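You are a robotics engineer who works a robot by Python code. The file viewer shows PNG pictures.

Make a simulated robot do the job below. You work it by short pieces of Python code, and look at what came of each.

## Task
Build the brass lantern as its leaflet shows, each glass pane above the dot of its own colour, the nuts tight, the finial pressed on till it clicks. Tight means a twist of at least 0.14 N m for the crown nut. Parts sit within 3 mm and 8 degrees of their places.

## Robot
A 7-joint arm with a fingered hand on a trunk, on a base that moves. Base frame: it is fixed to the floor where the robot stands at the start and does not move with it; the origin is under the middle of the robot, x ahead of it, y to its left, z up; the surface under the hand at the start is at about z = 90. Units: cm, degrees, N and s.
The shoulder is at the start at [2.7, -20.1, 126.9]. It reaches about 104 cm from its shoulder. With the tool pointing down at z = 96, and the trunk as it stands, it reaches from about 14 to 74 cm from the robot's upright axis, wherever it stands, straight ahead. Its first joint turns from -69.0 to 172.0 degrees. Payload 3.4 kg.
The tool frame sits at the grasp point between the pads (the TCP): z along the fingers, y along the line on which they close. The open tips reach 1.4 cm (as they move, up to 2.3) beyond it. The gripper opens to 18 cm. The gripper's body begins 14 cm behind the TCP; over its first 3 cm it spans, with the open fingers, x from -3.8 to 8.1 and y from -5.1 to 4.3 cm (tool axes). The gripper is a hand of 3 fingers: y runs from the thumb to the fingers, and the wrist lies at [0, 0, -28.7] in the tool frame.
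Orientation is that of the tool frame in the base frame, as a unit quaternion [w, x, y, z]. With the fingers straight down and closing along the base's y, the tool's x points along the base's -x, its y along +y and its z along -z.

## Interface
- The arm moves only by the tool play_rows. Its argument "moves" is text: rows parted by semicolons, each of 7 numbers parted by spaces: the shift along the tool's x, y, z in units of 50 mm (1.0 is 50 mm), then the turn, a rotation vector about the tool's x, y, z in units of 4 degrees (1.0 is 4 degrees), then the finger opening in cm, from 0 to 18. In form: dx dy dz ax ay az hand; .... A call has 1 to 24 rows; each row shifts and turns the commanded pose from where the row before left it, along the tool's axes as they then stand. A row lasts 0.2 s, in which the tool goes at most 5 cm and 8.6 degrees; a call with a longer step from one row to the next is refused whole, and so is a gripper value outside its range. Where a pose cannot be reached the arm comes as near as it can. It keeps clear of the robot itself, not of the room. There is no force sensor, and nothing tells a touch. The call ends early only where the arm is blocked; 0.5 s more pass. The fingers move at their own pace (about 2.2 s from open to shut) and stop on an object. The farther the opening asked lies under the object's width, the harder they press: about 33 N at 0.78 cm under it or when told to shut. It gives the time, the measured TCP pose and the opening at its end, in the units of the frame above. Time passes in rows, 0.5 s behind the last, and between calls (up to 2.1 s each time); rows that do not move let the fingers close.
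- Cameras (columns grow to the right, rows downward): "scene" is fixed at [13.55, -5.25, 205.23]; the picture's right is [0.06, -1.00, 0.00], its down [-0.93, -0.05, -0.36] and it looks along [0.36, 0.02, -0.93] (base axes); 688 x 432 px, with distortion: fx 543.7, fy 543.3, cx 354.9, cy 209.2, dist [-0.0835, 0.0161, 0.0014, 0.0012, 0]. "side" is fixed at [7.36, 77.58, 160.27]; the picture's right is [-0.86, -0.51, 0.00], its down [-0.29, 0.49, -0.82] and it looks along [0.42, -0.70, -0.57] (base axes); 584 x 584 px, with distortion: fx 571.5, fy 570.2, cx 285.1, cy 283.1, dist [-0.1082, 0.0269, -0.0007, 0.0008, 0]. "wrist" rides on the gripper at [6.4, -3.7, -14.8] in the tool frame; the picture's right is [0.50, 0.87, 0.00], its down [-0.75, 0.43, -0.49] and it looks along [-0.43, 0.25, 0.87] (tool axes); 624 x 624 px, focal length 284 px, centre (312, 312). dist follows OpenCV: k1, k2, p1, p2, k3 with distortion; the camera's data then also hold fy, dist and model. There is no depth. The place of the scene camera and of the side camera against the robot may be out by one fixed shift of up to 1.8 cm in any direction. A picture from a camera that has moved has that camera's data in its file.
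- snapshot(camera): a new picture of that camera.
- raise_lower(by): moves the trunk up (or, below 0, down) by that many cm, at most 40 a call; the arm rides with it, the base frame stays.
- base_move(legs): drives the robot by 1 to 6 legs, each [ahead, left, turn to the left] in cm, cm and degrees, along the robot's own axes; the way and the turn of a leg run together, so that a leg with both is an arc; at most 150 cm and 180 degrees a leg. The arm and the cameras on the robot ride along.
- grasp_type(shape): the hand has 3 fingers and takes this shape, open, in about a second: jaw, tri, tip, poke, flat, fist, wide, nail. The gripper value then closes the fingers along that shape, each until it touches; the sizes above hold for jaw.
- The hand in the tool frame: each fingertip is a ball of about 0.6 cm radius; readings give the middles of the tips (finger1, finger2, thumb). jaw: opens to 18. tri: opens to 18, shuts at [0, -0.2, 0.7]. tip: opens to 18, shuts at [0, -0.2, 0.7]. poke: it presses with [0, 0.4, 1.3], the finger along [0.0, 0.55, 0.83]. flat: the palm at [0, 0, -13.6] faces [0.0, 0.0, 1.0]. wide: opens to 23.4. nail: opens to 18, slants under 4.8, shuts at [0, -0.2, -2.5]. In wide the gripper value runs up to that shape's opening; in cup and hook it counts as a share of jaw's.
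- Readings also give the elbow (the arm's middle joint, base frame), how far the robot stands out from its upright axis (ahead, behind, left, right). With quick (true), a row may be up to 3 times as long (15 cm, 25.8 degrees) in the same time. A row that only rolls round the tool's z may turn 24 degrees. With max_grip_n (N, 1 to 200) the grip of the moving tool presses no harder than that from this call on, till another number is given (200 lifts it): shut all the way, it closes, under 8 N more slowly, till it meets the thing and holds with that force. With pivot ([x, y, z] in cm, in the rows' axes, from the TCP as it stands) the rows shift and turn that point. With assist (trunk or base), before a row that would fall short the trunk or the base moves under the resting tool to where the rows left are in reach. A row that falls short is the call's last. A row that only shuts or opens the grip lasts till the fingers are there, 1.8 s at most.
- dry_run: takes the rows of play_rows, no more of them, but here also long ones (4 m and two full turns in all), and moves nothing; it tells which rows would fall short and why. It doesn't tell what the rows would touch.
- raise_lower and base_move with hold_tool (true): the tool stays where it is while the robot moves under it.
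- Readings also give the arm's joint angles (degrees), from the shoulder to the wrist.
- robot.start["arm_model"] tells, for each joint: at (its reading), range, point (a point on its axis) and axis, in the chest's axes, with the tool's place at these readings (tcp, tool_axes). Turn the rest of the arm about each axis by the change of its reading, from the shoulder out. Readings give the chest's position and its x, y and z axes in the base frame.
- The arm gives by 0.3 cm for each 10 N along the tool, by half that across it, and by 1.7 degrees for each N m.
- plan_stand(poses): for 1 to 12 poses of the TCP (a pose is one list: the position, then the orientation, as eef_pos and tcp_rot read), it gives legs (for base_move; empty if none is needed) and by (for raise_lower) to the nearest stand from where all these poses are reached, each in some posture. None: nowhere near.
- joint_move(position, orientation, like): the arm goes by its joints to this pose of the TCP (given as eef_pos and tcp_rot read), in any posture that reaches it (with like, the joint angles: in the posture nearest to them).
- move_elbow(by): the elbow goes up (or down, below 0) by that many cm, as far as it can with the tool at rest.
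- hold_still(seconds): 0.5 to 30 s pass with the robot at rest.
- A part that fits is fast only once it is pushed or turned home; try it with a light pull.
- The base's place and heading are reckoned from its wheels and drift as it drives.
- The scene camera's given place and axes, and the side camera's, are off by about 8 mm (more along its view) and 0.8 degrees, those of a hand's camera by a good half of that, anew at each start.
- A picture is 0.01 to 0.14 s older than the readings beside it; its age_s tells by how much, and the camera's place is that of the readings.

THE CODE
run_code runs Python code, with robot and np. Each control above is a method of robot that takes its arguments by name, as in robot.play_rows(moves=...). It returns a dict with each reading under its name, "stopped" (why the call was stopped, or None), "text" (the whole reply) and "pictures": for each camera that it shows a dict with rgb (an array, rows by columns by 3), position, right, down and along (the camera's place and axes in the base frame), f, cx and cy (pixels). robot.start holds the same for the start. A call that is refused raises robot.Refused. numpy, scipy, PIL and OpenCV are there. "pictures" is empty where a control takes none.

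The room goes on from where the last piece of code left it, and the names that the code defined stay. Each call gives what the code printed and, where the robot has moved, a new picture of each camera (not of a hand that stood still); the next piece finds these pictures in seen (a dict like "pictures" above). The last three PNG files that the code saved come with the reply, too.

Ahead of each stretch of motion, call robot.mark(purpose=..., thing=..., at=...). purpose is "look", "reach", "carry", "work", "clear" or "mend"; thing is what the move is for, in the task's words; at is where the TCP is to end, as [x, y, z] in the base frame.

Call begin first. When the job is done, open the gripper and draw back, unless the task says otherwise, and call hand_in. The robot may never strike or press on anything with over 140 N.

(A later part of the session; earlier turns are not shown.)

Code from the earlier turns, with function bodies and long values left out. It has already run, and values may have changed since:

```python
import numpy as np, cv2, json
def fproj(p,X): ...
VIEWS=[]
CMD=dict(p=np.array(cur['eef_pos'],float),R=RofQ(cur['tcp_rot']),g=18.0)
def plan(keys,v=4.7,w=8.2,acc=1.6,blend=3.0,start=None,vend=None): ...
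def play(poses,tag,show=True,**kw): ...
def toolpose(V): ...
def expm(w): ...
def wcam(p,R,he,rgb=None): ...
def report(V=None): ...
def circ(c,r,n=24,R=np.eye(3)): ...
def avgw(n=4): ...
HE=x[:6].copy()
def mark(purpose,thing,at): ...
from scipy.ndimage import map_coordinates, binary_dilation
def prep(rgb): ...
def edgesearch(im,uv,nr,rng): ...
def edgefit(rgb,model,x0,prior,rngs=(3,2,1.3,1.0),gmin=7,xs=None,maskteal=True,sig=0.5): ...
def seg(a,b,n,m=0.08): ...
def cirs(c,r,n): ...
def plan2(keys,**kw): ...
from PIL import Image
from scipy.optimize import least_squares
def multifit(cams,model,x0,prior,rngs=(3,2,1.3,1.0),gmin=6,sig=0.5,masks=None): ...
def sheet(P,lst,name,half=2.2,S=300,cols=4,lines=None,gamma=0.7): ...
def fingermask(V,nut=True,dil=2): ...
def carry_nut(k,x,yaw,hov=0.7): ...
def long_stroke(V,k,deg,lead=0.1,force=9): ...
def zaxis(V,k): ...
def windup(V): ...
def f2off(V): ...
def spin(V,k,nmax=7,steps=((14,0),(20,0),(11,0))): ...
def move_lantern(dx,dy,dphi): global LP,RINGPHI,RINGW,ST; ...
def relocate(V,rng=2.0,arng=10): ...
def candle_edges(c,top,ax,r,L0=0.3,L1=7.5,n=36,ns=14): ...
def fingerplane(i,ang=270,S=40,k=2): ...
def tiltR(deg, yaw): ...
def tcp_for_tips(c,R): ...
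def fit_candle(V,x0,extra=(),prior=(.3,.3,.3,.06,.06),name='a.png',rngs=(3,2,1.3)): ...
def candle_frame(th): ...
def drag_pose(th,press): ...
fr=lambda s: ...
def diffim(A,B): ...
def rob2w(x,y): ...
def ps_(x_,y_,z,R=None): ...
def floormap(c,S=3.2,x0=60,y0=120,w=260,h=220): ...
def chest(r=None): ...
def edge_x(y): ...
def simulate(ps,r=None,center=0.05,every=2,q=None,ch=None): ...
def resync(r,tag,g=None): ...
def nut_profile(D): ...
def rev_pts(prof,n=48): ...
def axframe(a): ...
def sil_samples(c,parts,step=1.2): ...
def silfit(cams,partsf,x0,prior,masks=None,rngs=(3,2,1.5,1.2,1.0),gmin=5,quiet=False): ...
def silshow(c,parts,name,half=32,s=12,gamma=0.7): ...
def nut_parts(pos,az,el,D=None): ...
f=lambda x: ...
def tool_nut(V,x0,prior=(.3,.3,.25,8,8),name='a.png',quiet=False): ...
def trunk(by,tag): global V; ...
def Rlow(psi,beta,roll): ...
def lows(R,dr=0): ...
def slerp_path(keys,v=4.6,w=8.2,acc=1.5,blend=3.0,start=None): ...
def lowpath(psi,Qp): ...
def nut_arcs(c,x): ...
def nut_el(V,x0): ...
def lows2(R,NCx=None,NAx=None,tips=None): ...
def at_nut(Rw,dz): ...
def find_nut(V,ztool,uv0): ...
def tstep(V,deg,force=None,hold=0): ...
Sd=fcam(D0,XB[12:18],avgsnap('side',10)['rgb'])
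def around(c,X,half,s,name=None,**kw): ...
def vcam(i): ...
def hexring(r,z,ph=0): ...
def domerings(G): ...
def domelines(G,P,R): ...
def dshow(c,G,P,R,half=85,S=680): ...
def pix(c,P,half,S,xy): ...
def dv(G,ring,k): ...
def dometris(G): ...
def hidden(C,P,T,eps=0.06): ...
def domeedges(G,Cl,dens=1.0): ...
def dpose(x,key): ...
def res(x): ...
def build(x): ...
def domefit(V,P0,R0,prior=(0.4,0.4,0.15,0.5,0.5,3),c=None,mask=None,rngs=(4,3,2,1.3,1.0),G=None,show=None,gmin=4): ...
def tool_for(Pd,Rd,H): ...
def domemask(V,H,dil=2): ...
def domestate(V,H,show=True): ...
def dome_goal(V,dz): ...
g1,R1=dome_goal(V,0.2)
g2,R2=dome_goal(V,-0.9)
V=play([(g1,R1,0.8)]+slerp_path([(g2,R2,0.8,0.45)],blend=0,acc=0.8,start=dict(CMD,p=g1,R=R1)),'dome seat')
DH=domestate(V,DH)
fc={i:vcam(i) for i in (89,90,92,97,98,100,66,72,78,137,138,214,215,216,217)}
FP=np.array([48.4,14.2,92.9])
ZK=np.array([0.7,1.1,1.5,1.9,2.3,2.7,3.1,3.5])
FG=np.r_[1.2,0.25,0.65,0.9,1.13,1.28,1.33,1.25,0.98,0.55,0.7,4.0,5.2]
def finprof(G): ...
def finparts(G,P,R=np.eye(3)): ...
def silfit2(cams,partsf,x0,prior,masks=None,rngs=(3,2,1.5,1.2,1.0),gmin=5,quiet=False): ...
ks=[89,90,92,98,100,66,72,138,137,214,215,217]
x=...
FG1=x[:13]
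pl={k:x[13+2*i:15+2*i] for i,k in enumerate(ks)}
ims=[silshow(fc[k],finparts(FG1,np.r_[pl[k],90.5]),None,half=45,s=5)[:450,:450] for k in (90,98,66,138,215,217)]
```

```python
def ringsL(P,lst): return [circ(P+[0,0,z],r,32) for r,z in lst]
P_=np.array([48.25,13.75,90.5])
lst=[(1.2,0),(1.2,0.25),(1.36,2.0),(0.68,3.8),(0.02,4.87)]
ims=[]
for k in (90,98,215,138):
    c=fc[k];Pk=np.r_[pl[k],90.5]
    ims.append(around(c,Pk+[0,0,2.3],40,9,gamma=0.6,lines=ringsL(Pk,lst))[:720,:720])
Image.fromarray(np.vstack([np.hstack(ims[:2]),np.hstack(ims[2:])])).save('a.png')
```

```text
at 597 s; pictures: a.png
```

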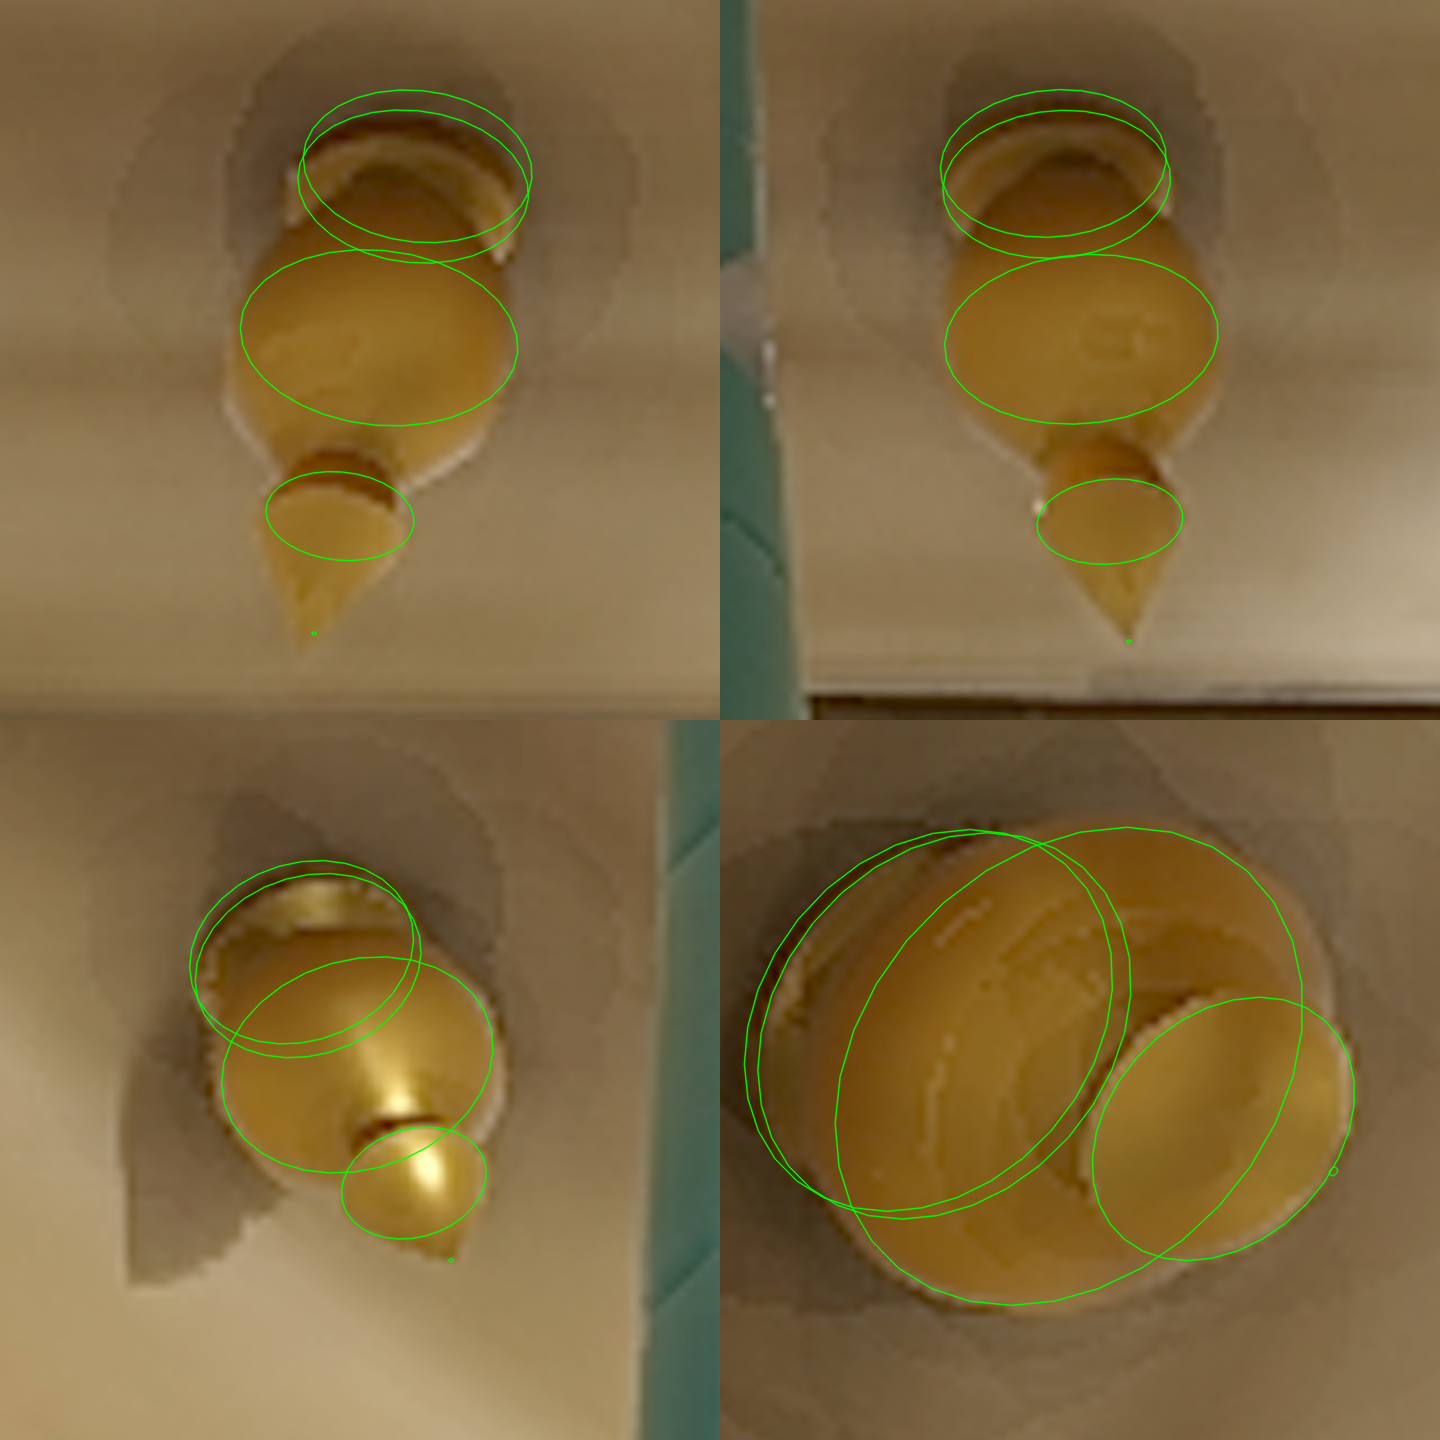

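```python
from scipy.interpolate import CubicSpline
ZK=np.array([0.55,1.0,1.5,1.95,2.4,2.85,3.25]);ZF=np.linspace(0.55,3.25,19)
FG=np.r_[1.2,0.25, 0.68,1.1,1.35,1.39,1.25,0.95,0.47, 0.68,3.6,4.67]
def finprof(G):
    return [np.array([(G[0],0),(G[0],G[1]),(0.65,0.55)]),np.c_[CubicSpline(ZK,G[2:9],bc_type='natural')(ZF),ZF],np.array([(0.45,G[10]-0.38),(G[9],G[10]),(0.02,G[11])])]
def fin_r(G,z):
    a,b,c=finprof(G);pr=np.vstack([a,b[1:-1],c]);return np.interp(z,pr[:,1]+np.arange(len(pr))*1e-6,pr[:,0],left=0,right=0)
def finhidden(G,Cl,A):
    D=Cl-A;D/=np.linalg.norm(D,axis=1)[:,None];t=np.arange(0.12,5,0.06);Q=A[:,None]+t[None,:,None]*D[:,None]
    return (np.hypot(Q[...,0],Q[...,1])<fin_r(G,Q[...,2])-0.005).any(1)
def finedges(G,Cl):
    """edge points in the finial's frame: rims and outline"""
    S=[cirs((0,0,G[1]),G[0],48),cirs((0,0,G[10]),G[9],32)]
    az=np.arctan2(Cl[1],Cl[0]);rho=np.hypot(Cl[0],Cl[1]);lab=[0]*48+[1]*32
    # outline of the body: for each azimuth the height where the sight line grazes
    cs=CubicSpline(ZK,G[2:9],bc_type='natural');zz=np.linspace(0.55,3.25,136);r=cs(zz);dr=cs(zz,1)
    def graze(th):
        f=(rho*np.cos(th)[:,None]-r)-dr*(Cl[2]-zz)
        sg=(f[:,:-1]<0)&(f[:,1:]>=0);j=np.argmax(sg,1);okk=sg.any(1);i=np.arange(len(th));w=f[i,j]/(f[i,j]-f[i,j+1]+1e-12);z=zz[j]+np.clip(w,0,1)*(zz[1]-zz[0])
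        return np.c_[cs(z)*np.cos(th+az),cs(z)*np.sin(th+az),z],okk
    th=np.arange(72)*2*np.pi/72;a,ok=graze(th);b,_=graze(th+0.02);S.append((a,b));lab+=[2]*72
    # cone outline
    k=-G[9]/(G[11]-G[10]);cth=(G[9]+k*(Cl[2]-G[10]))/rho;okc=abs(cth)<0.97;t0=np.arccos(np.clip(cth,-0.97,0.97))
    for sg in(-1,1): S.append(seg([G[9]*np.cos(az+sg*t0),G[9]*np.sin(az+sg*t0),G[10]],[0,0,G[11]],7,0.15));lab+=[3]*7
    A=np.vstack([s[0] for s in S]);B=np.vstack([s[1] for s in S]);valid=np.r_[np.ones(80,bool),ok,np.full(14,okc)]
    return A,B,valid,np.array(lab)
def finvis(G,Cl):
    A,B,valid,lab=finedges(G,Cl);A2=A.copy();A2[:,:2]*=1.04
    return valid&~finhidden(G,Cl,A2)
ks=[89,90,92,98,100,66,72,138,137,214,215,217]
def shifted(k):
    C=np.array(fc[k]['position']);X=np.r_[pl[k],92.7];d=X-C;return (X+d*(0.2/abs(d[2])))[:2]
x0=np.r_[FG,np.concatenate([shifted(k) for k in ks])];xp=x0.copy()
for it in range(2):
    vis=[finvis(x0[:12],np.array(fc[k]['position'])-np.r_[x0[12+2*i:14+2*i],90.5]) for i,k in enumerate(ks)]
    def model(x):
        out=[]
        for i,k in enumerate(ks):
            P=np.r_[x[12+2*i:14+2*i],90.5];A,B,_,_=finedges(x[:12],np.array(fc[k]['position'])-P);out.append((fproj(fc[k],A[vis[i]]+P),fproj(fc[k],B[vis[i]]+P)))
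        return out
    x0,sd,info=multifit([fc[k]['rgb'] for k in ks],model,x0,np.r_[0.1,0.003,np.full(10,0.08),np.full(2*len(ks),0.15)],gmin=4,rngs=(2,1.5,1.0))
    print(x0.round(2),sd[:12].round(2),info)
FG=x0[:12].copy();pl2={k:x0[12+2*i:14+2*i] for i,k in enumerate(ks)}
def finshow(c,P,R=np.eye(3),half=45,S=450):
    Cl=R.T@(np.array(c['position'])-P);A,B,_,_=finedges(FG,Cl);return around(c,P+R@[0,0,2.3],half,S/2/half,gamma=0.65,pts=A[finvis(FG,Cl)]@R.T+P)[:S,:S]
ims=[finshow(fc[k],np.r_[pl2[k],90.5]) for k in (90,98,66,138,215,217)]
Image.fromarray(np.vstack([np.hstack(ims[:3]),np.hstack(ims[3:])])).save('a.png')
pr=finprof(FG)[1];print(pr.round(2).tolist())
```

```text
[ 1.21  0.25  0.89  1.2   1.38  1.37  1.29  0.91  0.49  0.7   3.66  4.76
 48.02 13.81 47.94 13.76 47.96 13.83 48.03 13.61 48.02 13.72 48.18 13.73
 48.25 13.79 48.16 13.83 48.27 13.86 48.53 13.67 48.56 13.86 48.48 13.68] [0.01 0.   0.02 0.01 0.01 0.01 0.01 0.03 0.02 0.   0.01 0.02] [(114, 122, 0.19), (104, 108, 0.16), (107, 113, 0.15), (101, 106, 0.16), (105, 110, 0.2), (119, 128, 0.17), (119, 123, 0.18), (108, 116, 0.25), (120, 125, 0.18), (123, 127, 0.16), (117, 125, 0.11), (119, 125, 0.15)]
[ 1.21  0.25  0.88  1.2   1.38  1.37  1.29  0.9   0.47  0.7   3.66  4.76
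 48.02 13.81 47.93 13.76 47.96 13.83 48.03 13.61 48.02 13.72 48.18 13.73
 48.25 13.79 48.16 13.83 48.27 13.86 48.53 13.67 48.56 13.86 48.48 13.68] [0.01 0.   0.05 0.01 0.01 0.01 0.01 0.03 0.08 0.   0.01 0.02] [(106, 107, 0.15), (94, 95, 0.14), (101, 104, 0.15), (93, 96, 0.16), (97, 102, 0.19), (119, 127, 0.15), (117, 121, 0.2), (108, 115, 0.24), (118, 125, 0.18), (123, 127, 0.16), (108, 115, 0.11), (119, 126, 0.14)]
[[0.88, 0.55], [0.99, 0.7], [1.1, 0.85], [1.2, 1.0], [1.28, 1.15], [1.33, 1.3], [1.37, 1.45], [1.38, 1.6], [1.38, 1.75], [1.37, 1.9], [1.36, 2.05], [1.35, 2.2], [1.31, 2.35], [1.23, 2.5], [1.11, 2.65], [0.96, 2.8], [0.8, 2.95], [0.63, 3.1], [0.47, 3.25]]
at 597 s; pictures: a.png
```

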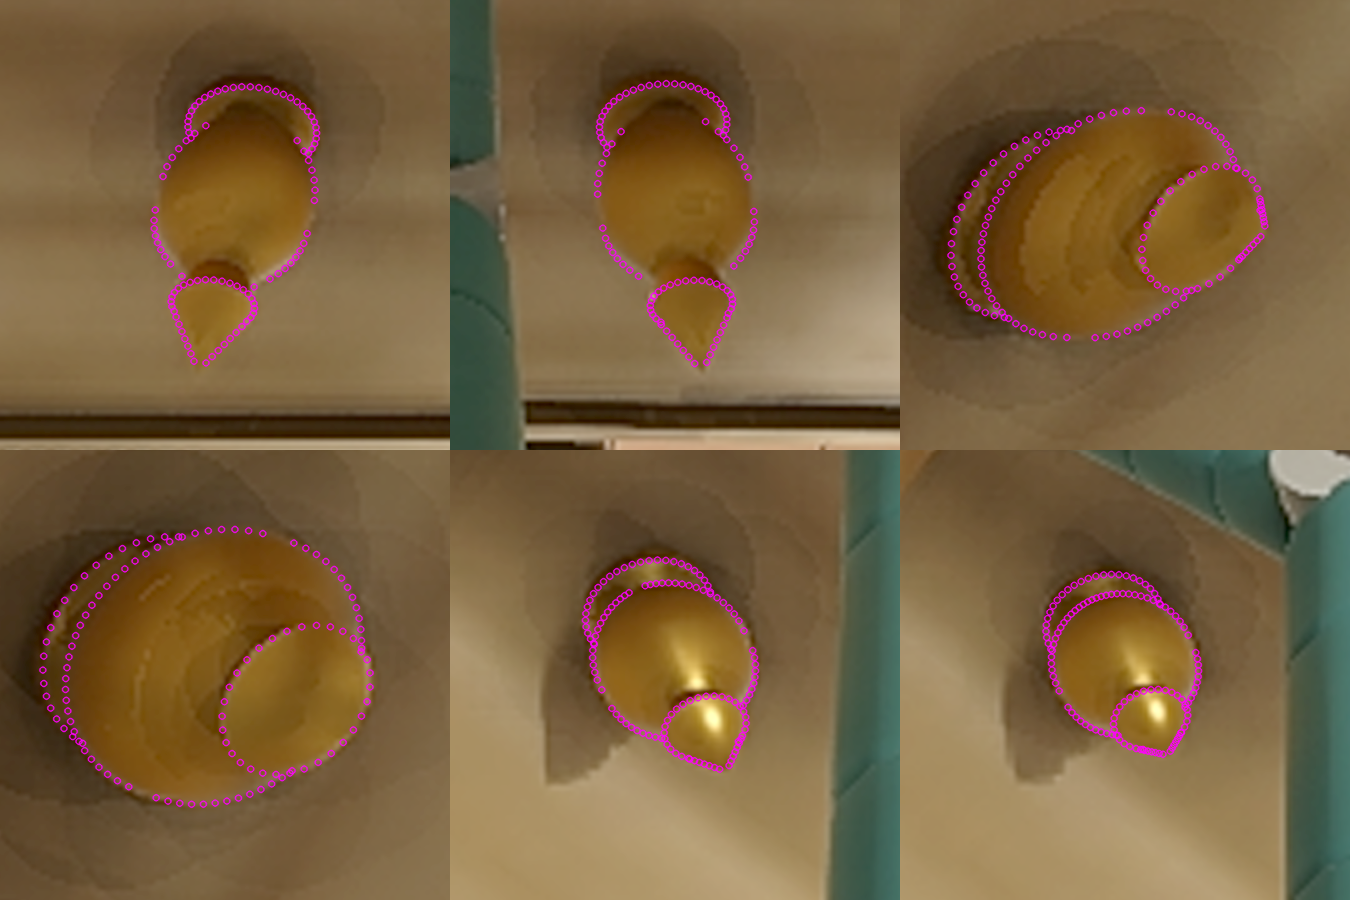

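```python
DOMEW=V['dome']
P0=CMD['p'].copy();Rc=CMD['R']
mark('clear','dome',[52.3,-43.5,115])
ps=[(P0+[0,0,0.05],Rc,2.6),(P0+[0,0,0.1],Rc,3.6),(P0+[0,0,0.15],Rc,3.9)]
FH=np.array([48.55,13.55,96.9])
ps2=plan2([(np.r_[P0[:2],115.6],82.3,None,4.0,3.0),((51.3,-30,115.0),88,None,4.0),((48.9,9,102),103,None,4.0),(FH+[0,0,2],105,None,4.0),(FH,105,None,4.0,2.0)],start=dict(CMD,p=ps[-1][0],g=3.9))
print(np.array([p for p,_,_ in ps2]).round(1).tolist());_=simulate(ps2,every=4)
V=play([(P0+[0,0,0.05],Rc,3.9)],'let go dome');V['wrist']['rgb']=avgw(6);report(V)
DH=domestate(V,DH)
```

```text
[[52.5, -43.7, 112.1], [52.5, -43.4, 114.8], [52.2, -40.1, 115.4], [51.8, -35.4, 115.2], [51.4, -30.8, 115.0], [51.1, -26.3, 113.8], [50.8, -21.9, 112.3], [50.5, -17.5, 110.8], [50.3, -13.0, 109.3], [50.0, -8.6, 107.9], [49.7, -4.2, 106.4], [49.4, 0.2, 104.9], [49.2, 4.6, 103.5], [48.9, 9.0, 101.8], [48.7, 12.1, 99.8], [48.6, 13.4, 98.0], [48.6, 13.6, 96.9]]
[ 53. -44. 112.] elbow [ 18. -48. 132.] wrist [ 53. -44. 141.] q [ 72.  86. -57.  76. -95. 104.  99.] err 0.00
[ 51. -31. 115.] elbow [ 21. -47. 132.] wrist [ 51. -31. 144.] q [ 80.  81. -61.  92. -91. 109. 114.] err 0.00
[ 50. -13. 109.] elbow [ 30. -41. 131.] wrist [ 50. -13. 138.] q [ 84.  66. -74. 104. -90. 101. 134.] err 0.00
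[ 49.   5. 103.] elbow [ 39. -30. 131.] wrist [ 49.   5. 132.] q [ 87.  44. -87. 101. -92.  92. 147.] err 0.00
[49. 14. 97.] elbow [ 42. -21. 130.] wrist [ 49.  14. 126.] q [ 86.  31. -94.  93. -94.  84. 149.] err 0.00
let go dome t 597.9 pos [52.44, -43.66, 110.62] err [-0.085  0.031 -0.106] rot err [0.1  0.34 0.02] gap 3.85 j [69.9, 86.5, -56.6, 77.6, -93.8, 103.1, 99.7] chest [-0.6, 7.11, 132.65]
 cam-derived [ 52.36 -43.7  110.63] cmd-meas [0.17 0.01 0.09] rot [-0.22 -0.41  0.09] yaw 82.2 eef-cam [ 0.08  0.04 -0.01] tips [[2.25, 1.28, 0.82], [-2.26, 1.29, 0.72], [0.04, -2.49, 0.67]]
dome n 387 / 419 med 0.23 base [ 52.47 -43.67 103.77] knob [ 52.46 -43.69 110.17] x [ 0.1   0.02  0.05  0.05  0.12 -0.2 ] sd [0.01 0.01 0.02 0.08 0.09 0.09]
in hand [-0.23 -0.01  6.86] knob [-0.1   0.02  0.46]
top: n 90 / 92 med 0.17 p [ 52.14 -43.57 110.79] yaw 82.45 sd [0.01 0.01 0.02 0.08 0.08 0.09] cmd-fit [ 0.38 -0.12 -0.07] [-0.26 -0.31 -0.15] read-fit [ 0.22 -0.12 -0.16]
dome base vs ring [-0.03  0.02 -0.82] rot [ 0.22 -0.2  -0.53]
at 598 s; pictures: scene, wrist, side, b.png, a.png
```

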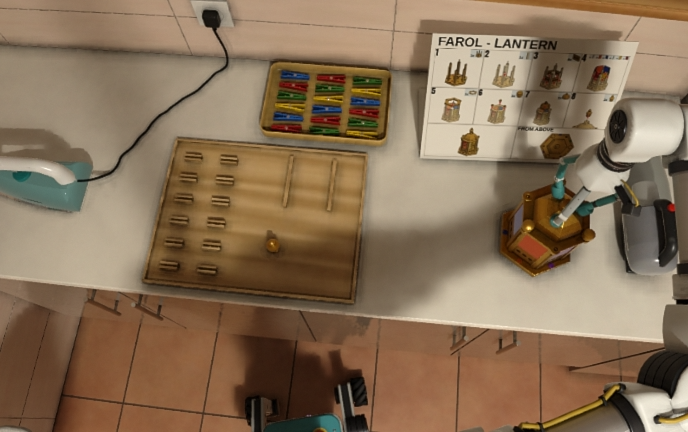

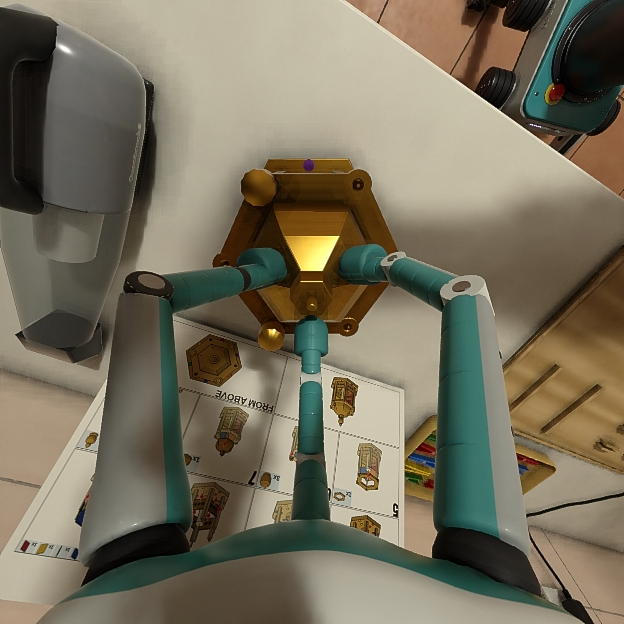

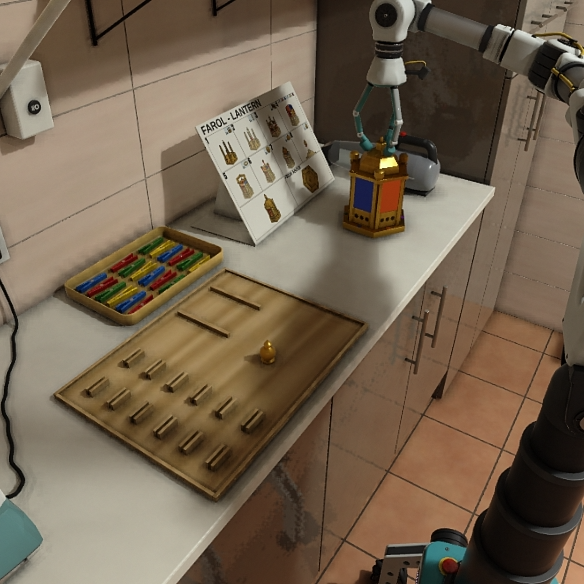

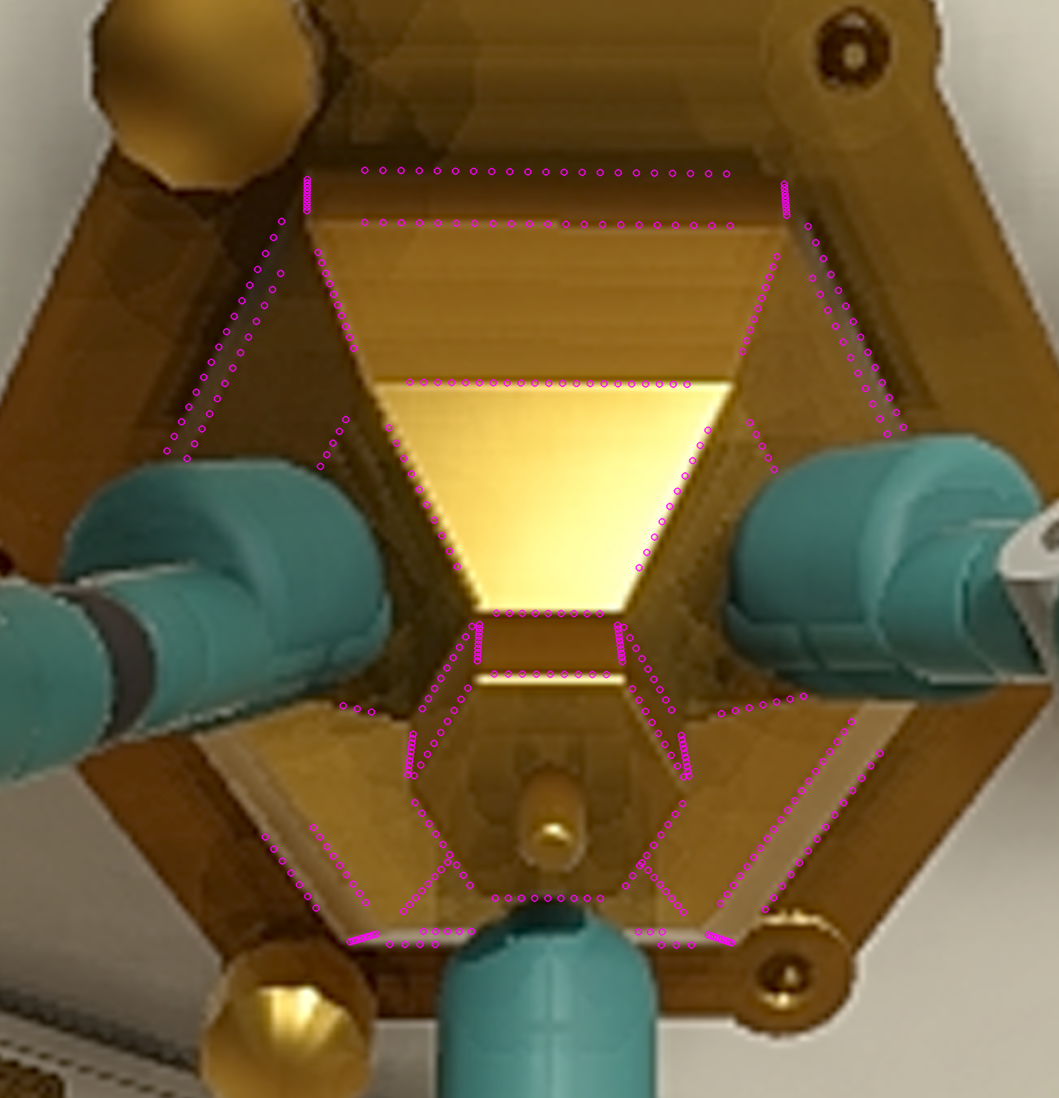

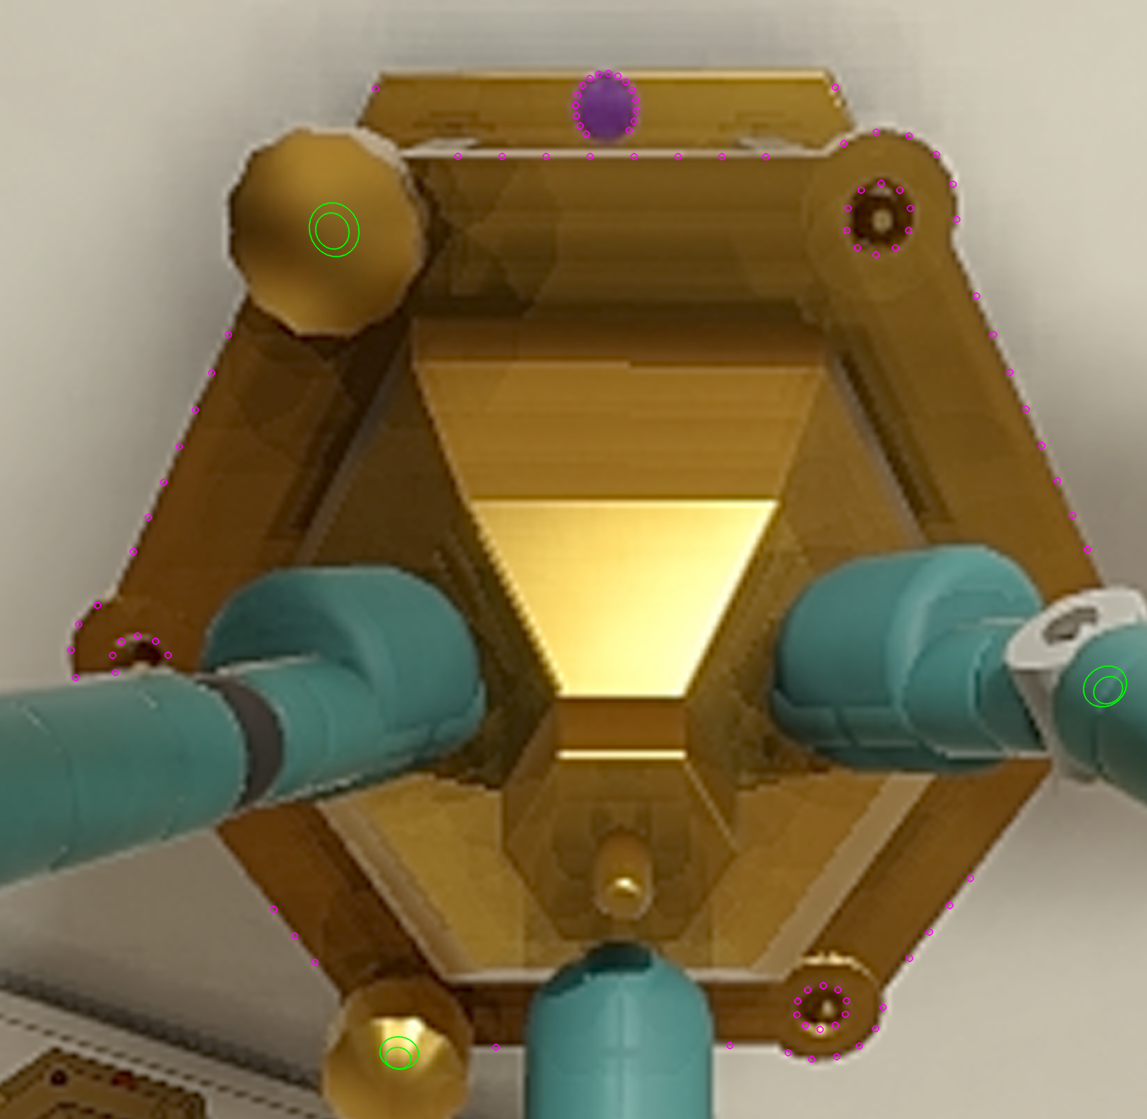

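```python
DOMEW=V['dome'];VD=V
P0=CMD['p'].copy()
ps2=plan2([(np.r_[P0[:2],115.8],82.3,None,4.0,3.0),((51.3,-30,115.2),88,None,4.0),((48.9,9,102),103,None,4.0),(FH+[0,0,2],105,None,4.0),(FH,105,None,4.0,2.0)])
mark('reach','finial',[48.5,13.7,92.7])
V=play(ps2,'over finial');V['wrist']['rgb']=avgw(6);report(V)
def finfit(V,P0,R0,prior=(0.3,0.3,0.1,0.3,0.3),rngs=(3,2,1.3,1.0),show=None,mask=None,gmin=4,c=None):
    if c is None: p,R=toolpose(V);c=wcam(p,R,HE,V['wrist']['rgb'])
    C=np.array(c['position']);kn=np.array([0,0,1.8]);fm=mask or fingermask(V);x=np.zeros(5)
    def pose(x): R=R0@expm(np.r_[x[3:5],0]);return P0+R0@kn+x[:3]-R@kn,R
    for it in range(2):
        P,R=pose(x);Cl=R.T@(C-P);A,B,_,_=finedges(FG,Cl);k=finvis(FG,Cl)&~fm(fproj(c,A@R.T+P))
        def model(x):
            P,R=pose(x);A,B,_,_=finedges(FG,R.T@(C-P));return fproj(c,A[k]@R.T+P),fproj(c,B[k]@R.T+P)
        x,inf=edgefit(c['rgb'],model,np.zeros(5),np.array(prior),rngs=rngs if it==0 else rngs[-2:],gmin=gmin,xs=x)
    P,R=pose(x)
    print('finial n',inf['n'],'/',inf['of'],'med %.2f'%inf['med'],'foot',P.round(2),'belly',(P+R@kn).round(2),'axis',np.degrees(R[:2,2]).round(1),'sd',inf['sd'].round(2))
    if show:
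        A,B,_,_=finedges(FG,R.T@(C-P));around(c,P+R@[0,0,2.3],50,10,show,pts=A[k]@R.T+P,gamma=0.7)
    return P,R
P,R=finfit(V,np.array([48.5,13.72,90.5]),np.eye(3),show='a.png',rngs=(5,3,2,1.3,1.0))
```

```text
over finial t 602.5 pos [48.68, 13.6, 97.27] err [0.13 0.05 0.37] rot err [ 0.39  0.51 -0.07] gap 3.99 j [70.9, 29.9, -72.6, 93.8, -106.1, 98.1, 147.0] chest [-0.58, 7.67, 132.88]
 cam-derived [48.63 13.72 97.35] cmd-meas [-0.08 -0.17 -0.45] rot [-0.36 -0.37  0.11] yaw 104.89 eef-cam [ 0.05 -0.12 -0.08] tips [[2.25, 1.28, 0.82], [-2.29, 1.36, 0.67], [-0.07, -2.58, 0.67]]
finial n 119 / 124 med 0.15 foot [48.49 13.67 90.59] belly [48.49 13.67 92.39] axis [0. 0.] sd [0.02 0.02 0.06 0.26 0.24]
at 602 s; pictures: scene, wrist, side, a.png
```

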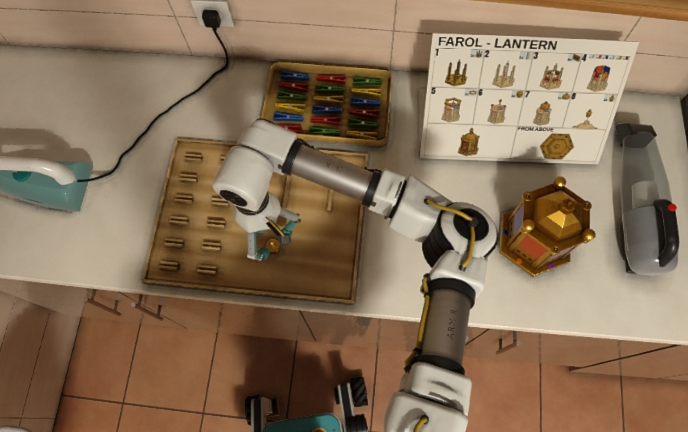

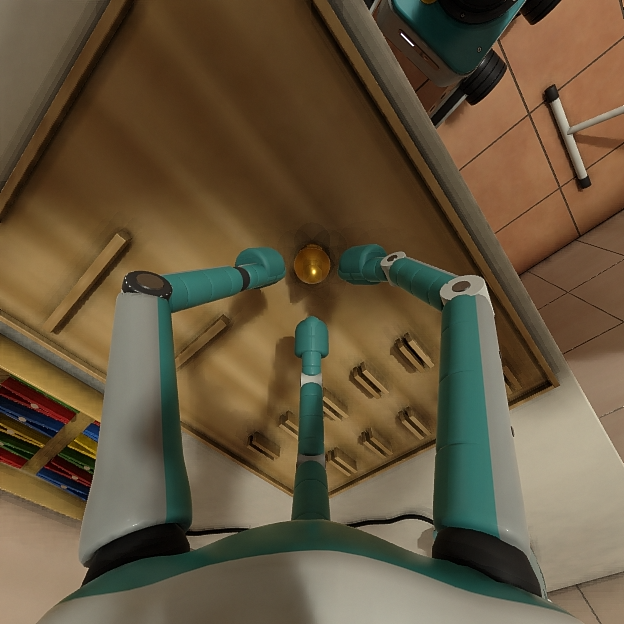

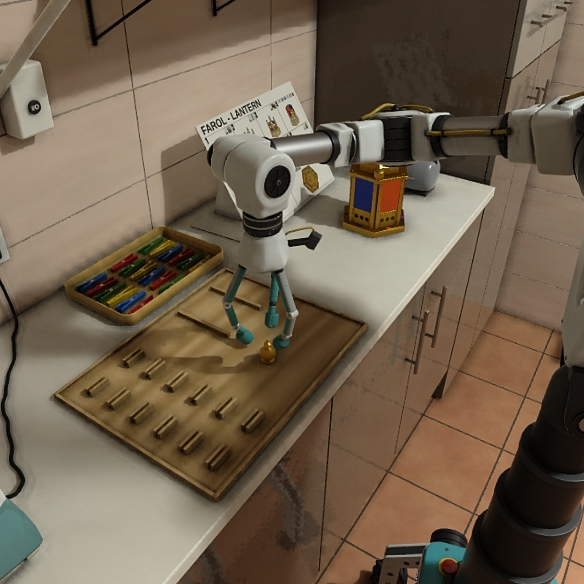

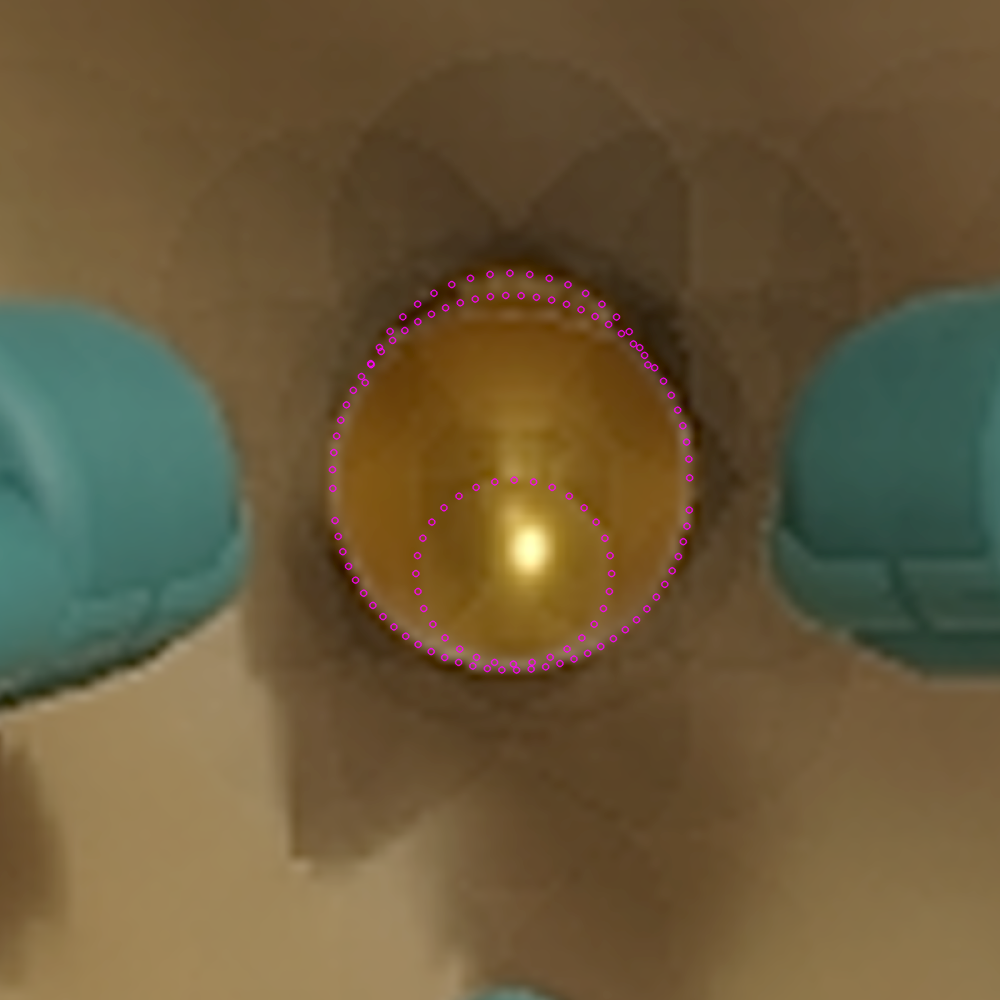

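```python
p,Rt=toolpose(V);bias=CMD['p']-p
tg=np.r_[P[:2],92.68]-Rt@np.array([-0.03,0.01,0])+bias;print(tg)
V=play(plan([(tg+[0,0,2.0],CMD['R'],4.0,2.2),(tg,CMD['R'],3.8,1.4)],blend=1.0),'at finial');V['wrist']['rgb']=avgw(6);report(V)
P,R=finfit(V,np.r_[P[:2],90.53],np.eye(3),show='a.png');p,Rt=toolpose(V);print('belly in tool',(Rt.T@(P+R@[0,0,1.8]-p)).round(2))
```

```text
[48.382 13.483 92.23 ]
at finial t 603.7 pos [48.47, 13.59, 92.41] err [0.088 0.107 0.18 ] rot err [ 0.39  0.51 -0.18] gap 3.85 j [67.3, 30.0, -74.5, 92.7, -109.4, 94.2, 146.1] chest [-0.59, 7.66, 132.88]
 cam-derived [48.38 13.57 92.61] cmd-meas [ 0.   -0.09 -0.38] rot [-0.33 -0.43  0.17] yaw 104.83 eef-cam [ 0.09  0.02 -0.2 ] tips [[2.25, 1.28, 0.82], [-2.21, 1.31, 0.75], [-0.07, -2.58, 0.67]]
finial n 110 / 111 med 0.16 foot [48.46 13.61 90.66] belly [48.46 13.61 92.46] axis [0.1 0.1] sd [0.01 0.02 0.04 0.22 0.22]
belly in tool [-0.09  0.02  0.15]
at 604 s; pictures: scene, wrist, side, a.png
```

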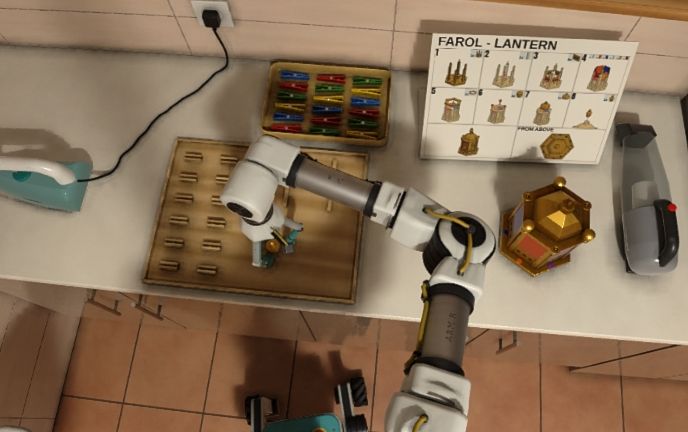

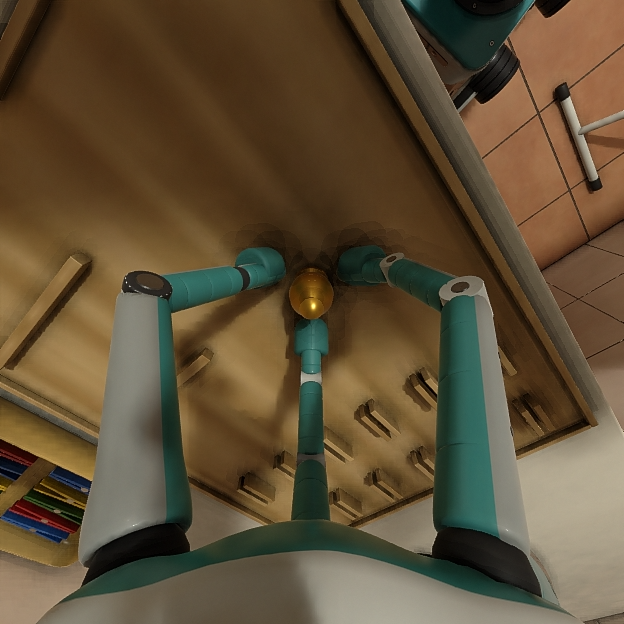

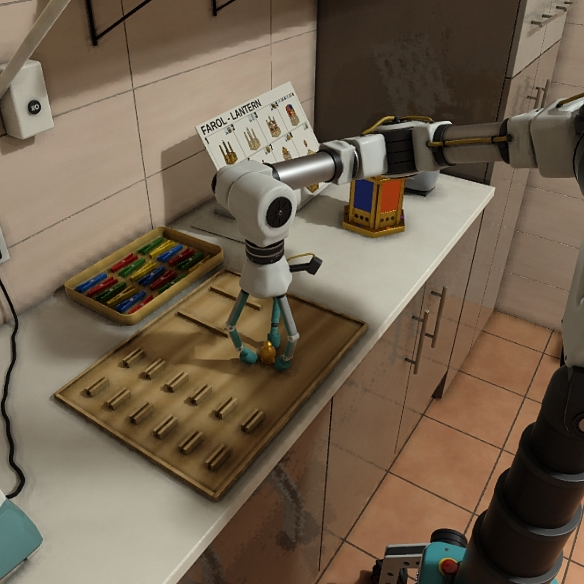

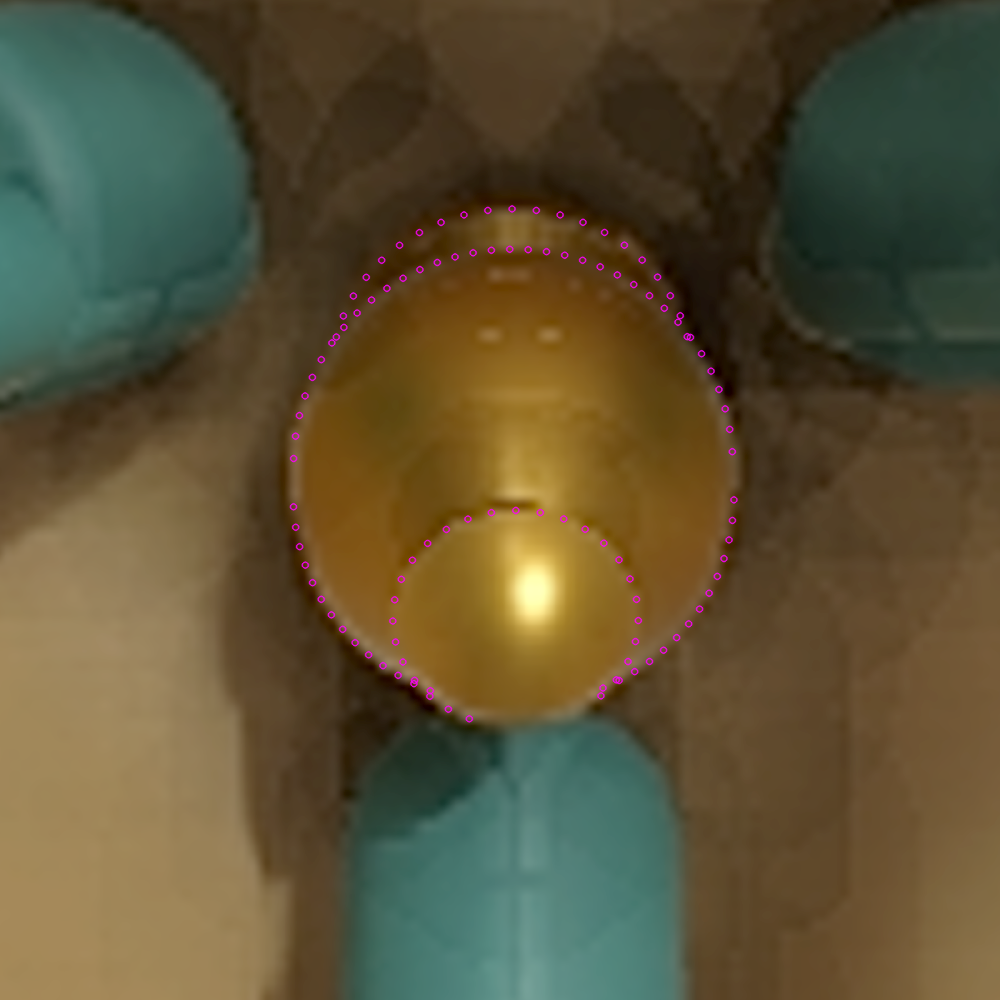

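```python
P0=CMD['p']+Rt@np.array([-0.04,0.0,0])+[0,0,0.1];Rc=CMD['R']
V=play([(P0,Rc,3.2),(P0,Rc,0.8)],'grip finial',max_grip_n=6);V['wrist']['rgb']=avgw(6);report(V)
def finhand(V,H,prior=(0.15,0.15,0.15,3,3),show='a.png'):
    p,Rt=toolpose(V);P,R=finfit(V,p+Rt@H[0],Rt@H[1],prior=prior,show=show);H=(Rt.T@(P-p),Rt.T@R)
    print('  in tool: foot',H[0].round(2),'belly',(H[0]+H[1]@[0,0,1.8]).round(2),'lean',np.degrees(H[1][:2,2]).round(1),'tip radii',np.linalg.norm(V['tips'][:,:2],axis=1).round(2));V['FH']=H;return H
FHH=finhand(V,(Rt.T@(P-p)+[0.04,0,0.1],Rt.T@R))
rad=np.linalg.norm(V['tips'][:,:2],axis=1)
if np.all(abs(rad-1.82)<0.25):
    mark('carry','finial',[52.3,-43.5,113.2])
    V=play(plan([(P0+[0,0,3.0],Rc,0.8,1.6)]),'lift finial');V['wrist']['rgb']=avgw(6);report(V)
    FHH=finhand(V,FHH,show='b.png')
```

```text
grip finial t 605.1 pos [48.51, 13.68, 92.59] err [0.09  0.187 0.261] rot err [ 0.39  0.51 -0.07] gap 2.42 j [67.4, 29.9, -74.4, 92.7, -109.3, 94.2, 146.1] chest [-0.58, 7.67, 132.87]
 cam-derived [48.33 13.71 92.77] cmd-meas [ 0.09 -0.22 -0.44] rot [-0.34 -0.49  0.15] yaw 104.85 eef-cam [ 0.18 -0.03 -0.18] tips [[1.55, 0.69, 0.66], [-1.55, 0.89, 0.78], [0.06, -1.66, 0.59]]
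finial n 85 / 91 med 0.21 foot [48.43 13.72 90.87] belly [48.42 13.75 92.67] axis [-0.5  0.8] sd [0.02 0.02 0.05 0.4  0.37]
  in tool: foot [-0.12 -0.03  1.9 ] belly [-0.09  0.02  0.1 ] lean [0.7 1.4] tip radii [1.7  1.79 1.66]
lift finial t 606.1 pos [48.59, 13.7, 95.51] err [0.17  0.207 0.181] rot err [ 0.51  0.53 -0.07] gap 2.49 j [69.5, 30.0, -73.1, 93.7, -107.4, 96.8, 146.8] chest [-0.58, 7.68, 132.88]
 cam-derived [48.44 13.68 95.68] cmd-meas [-0.02 -0.18 -0.35] rot [-0.41 -0.52  0.15] yaw 104.85 eef-cam [ 0.15  0.02 -0.17] tips [[1.39, 0.74, 0.71], [-1.55, 0.89, 0.78], [0.06, -1.66, 0.59]]
finial n 77 / 79 med 0.22 foot [48.6  13.72 93.76] belly [48.59 13.76 95.56] axis [-0.5  1.1] sd [0.02 0.02 0.06 0.43 0.46]
  in tool: foot [-0.18 -0.01  1.92] belly [-0.16  0.04  0.12] lean [0.6 1.7] tip radii [1.57 1.79 1.66]
at 606 s; pictures: scene, wrist, side, a.png, b.png
```

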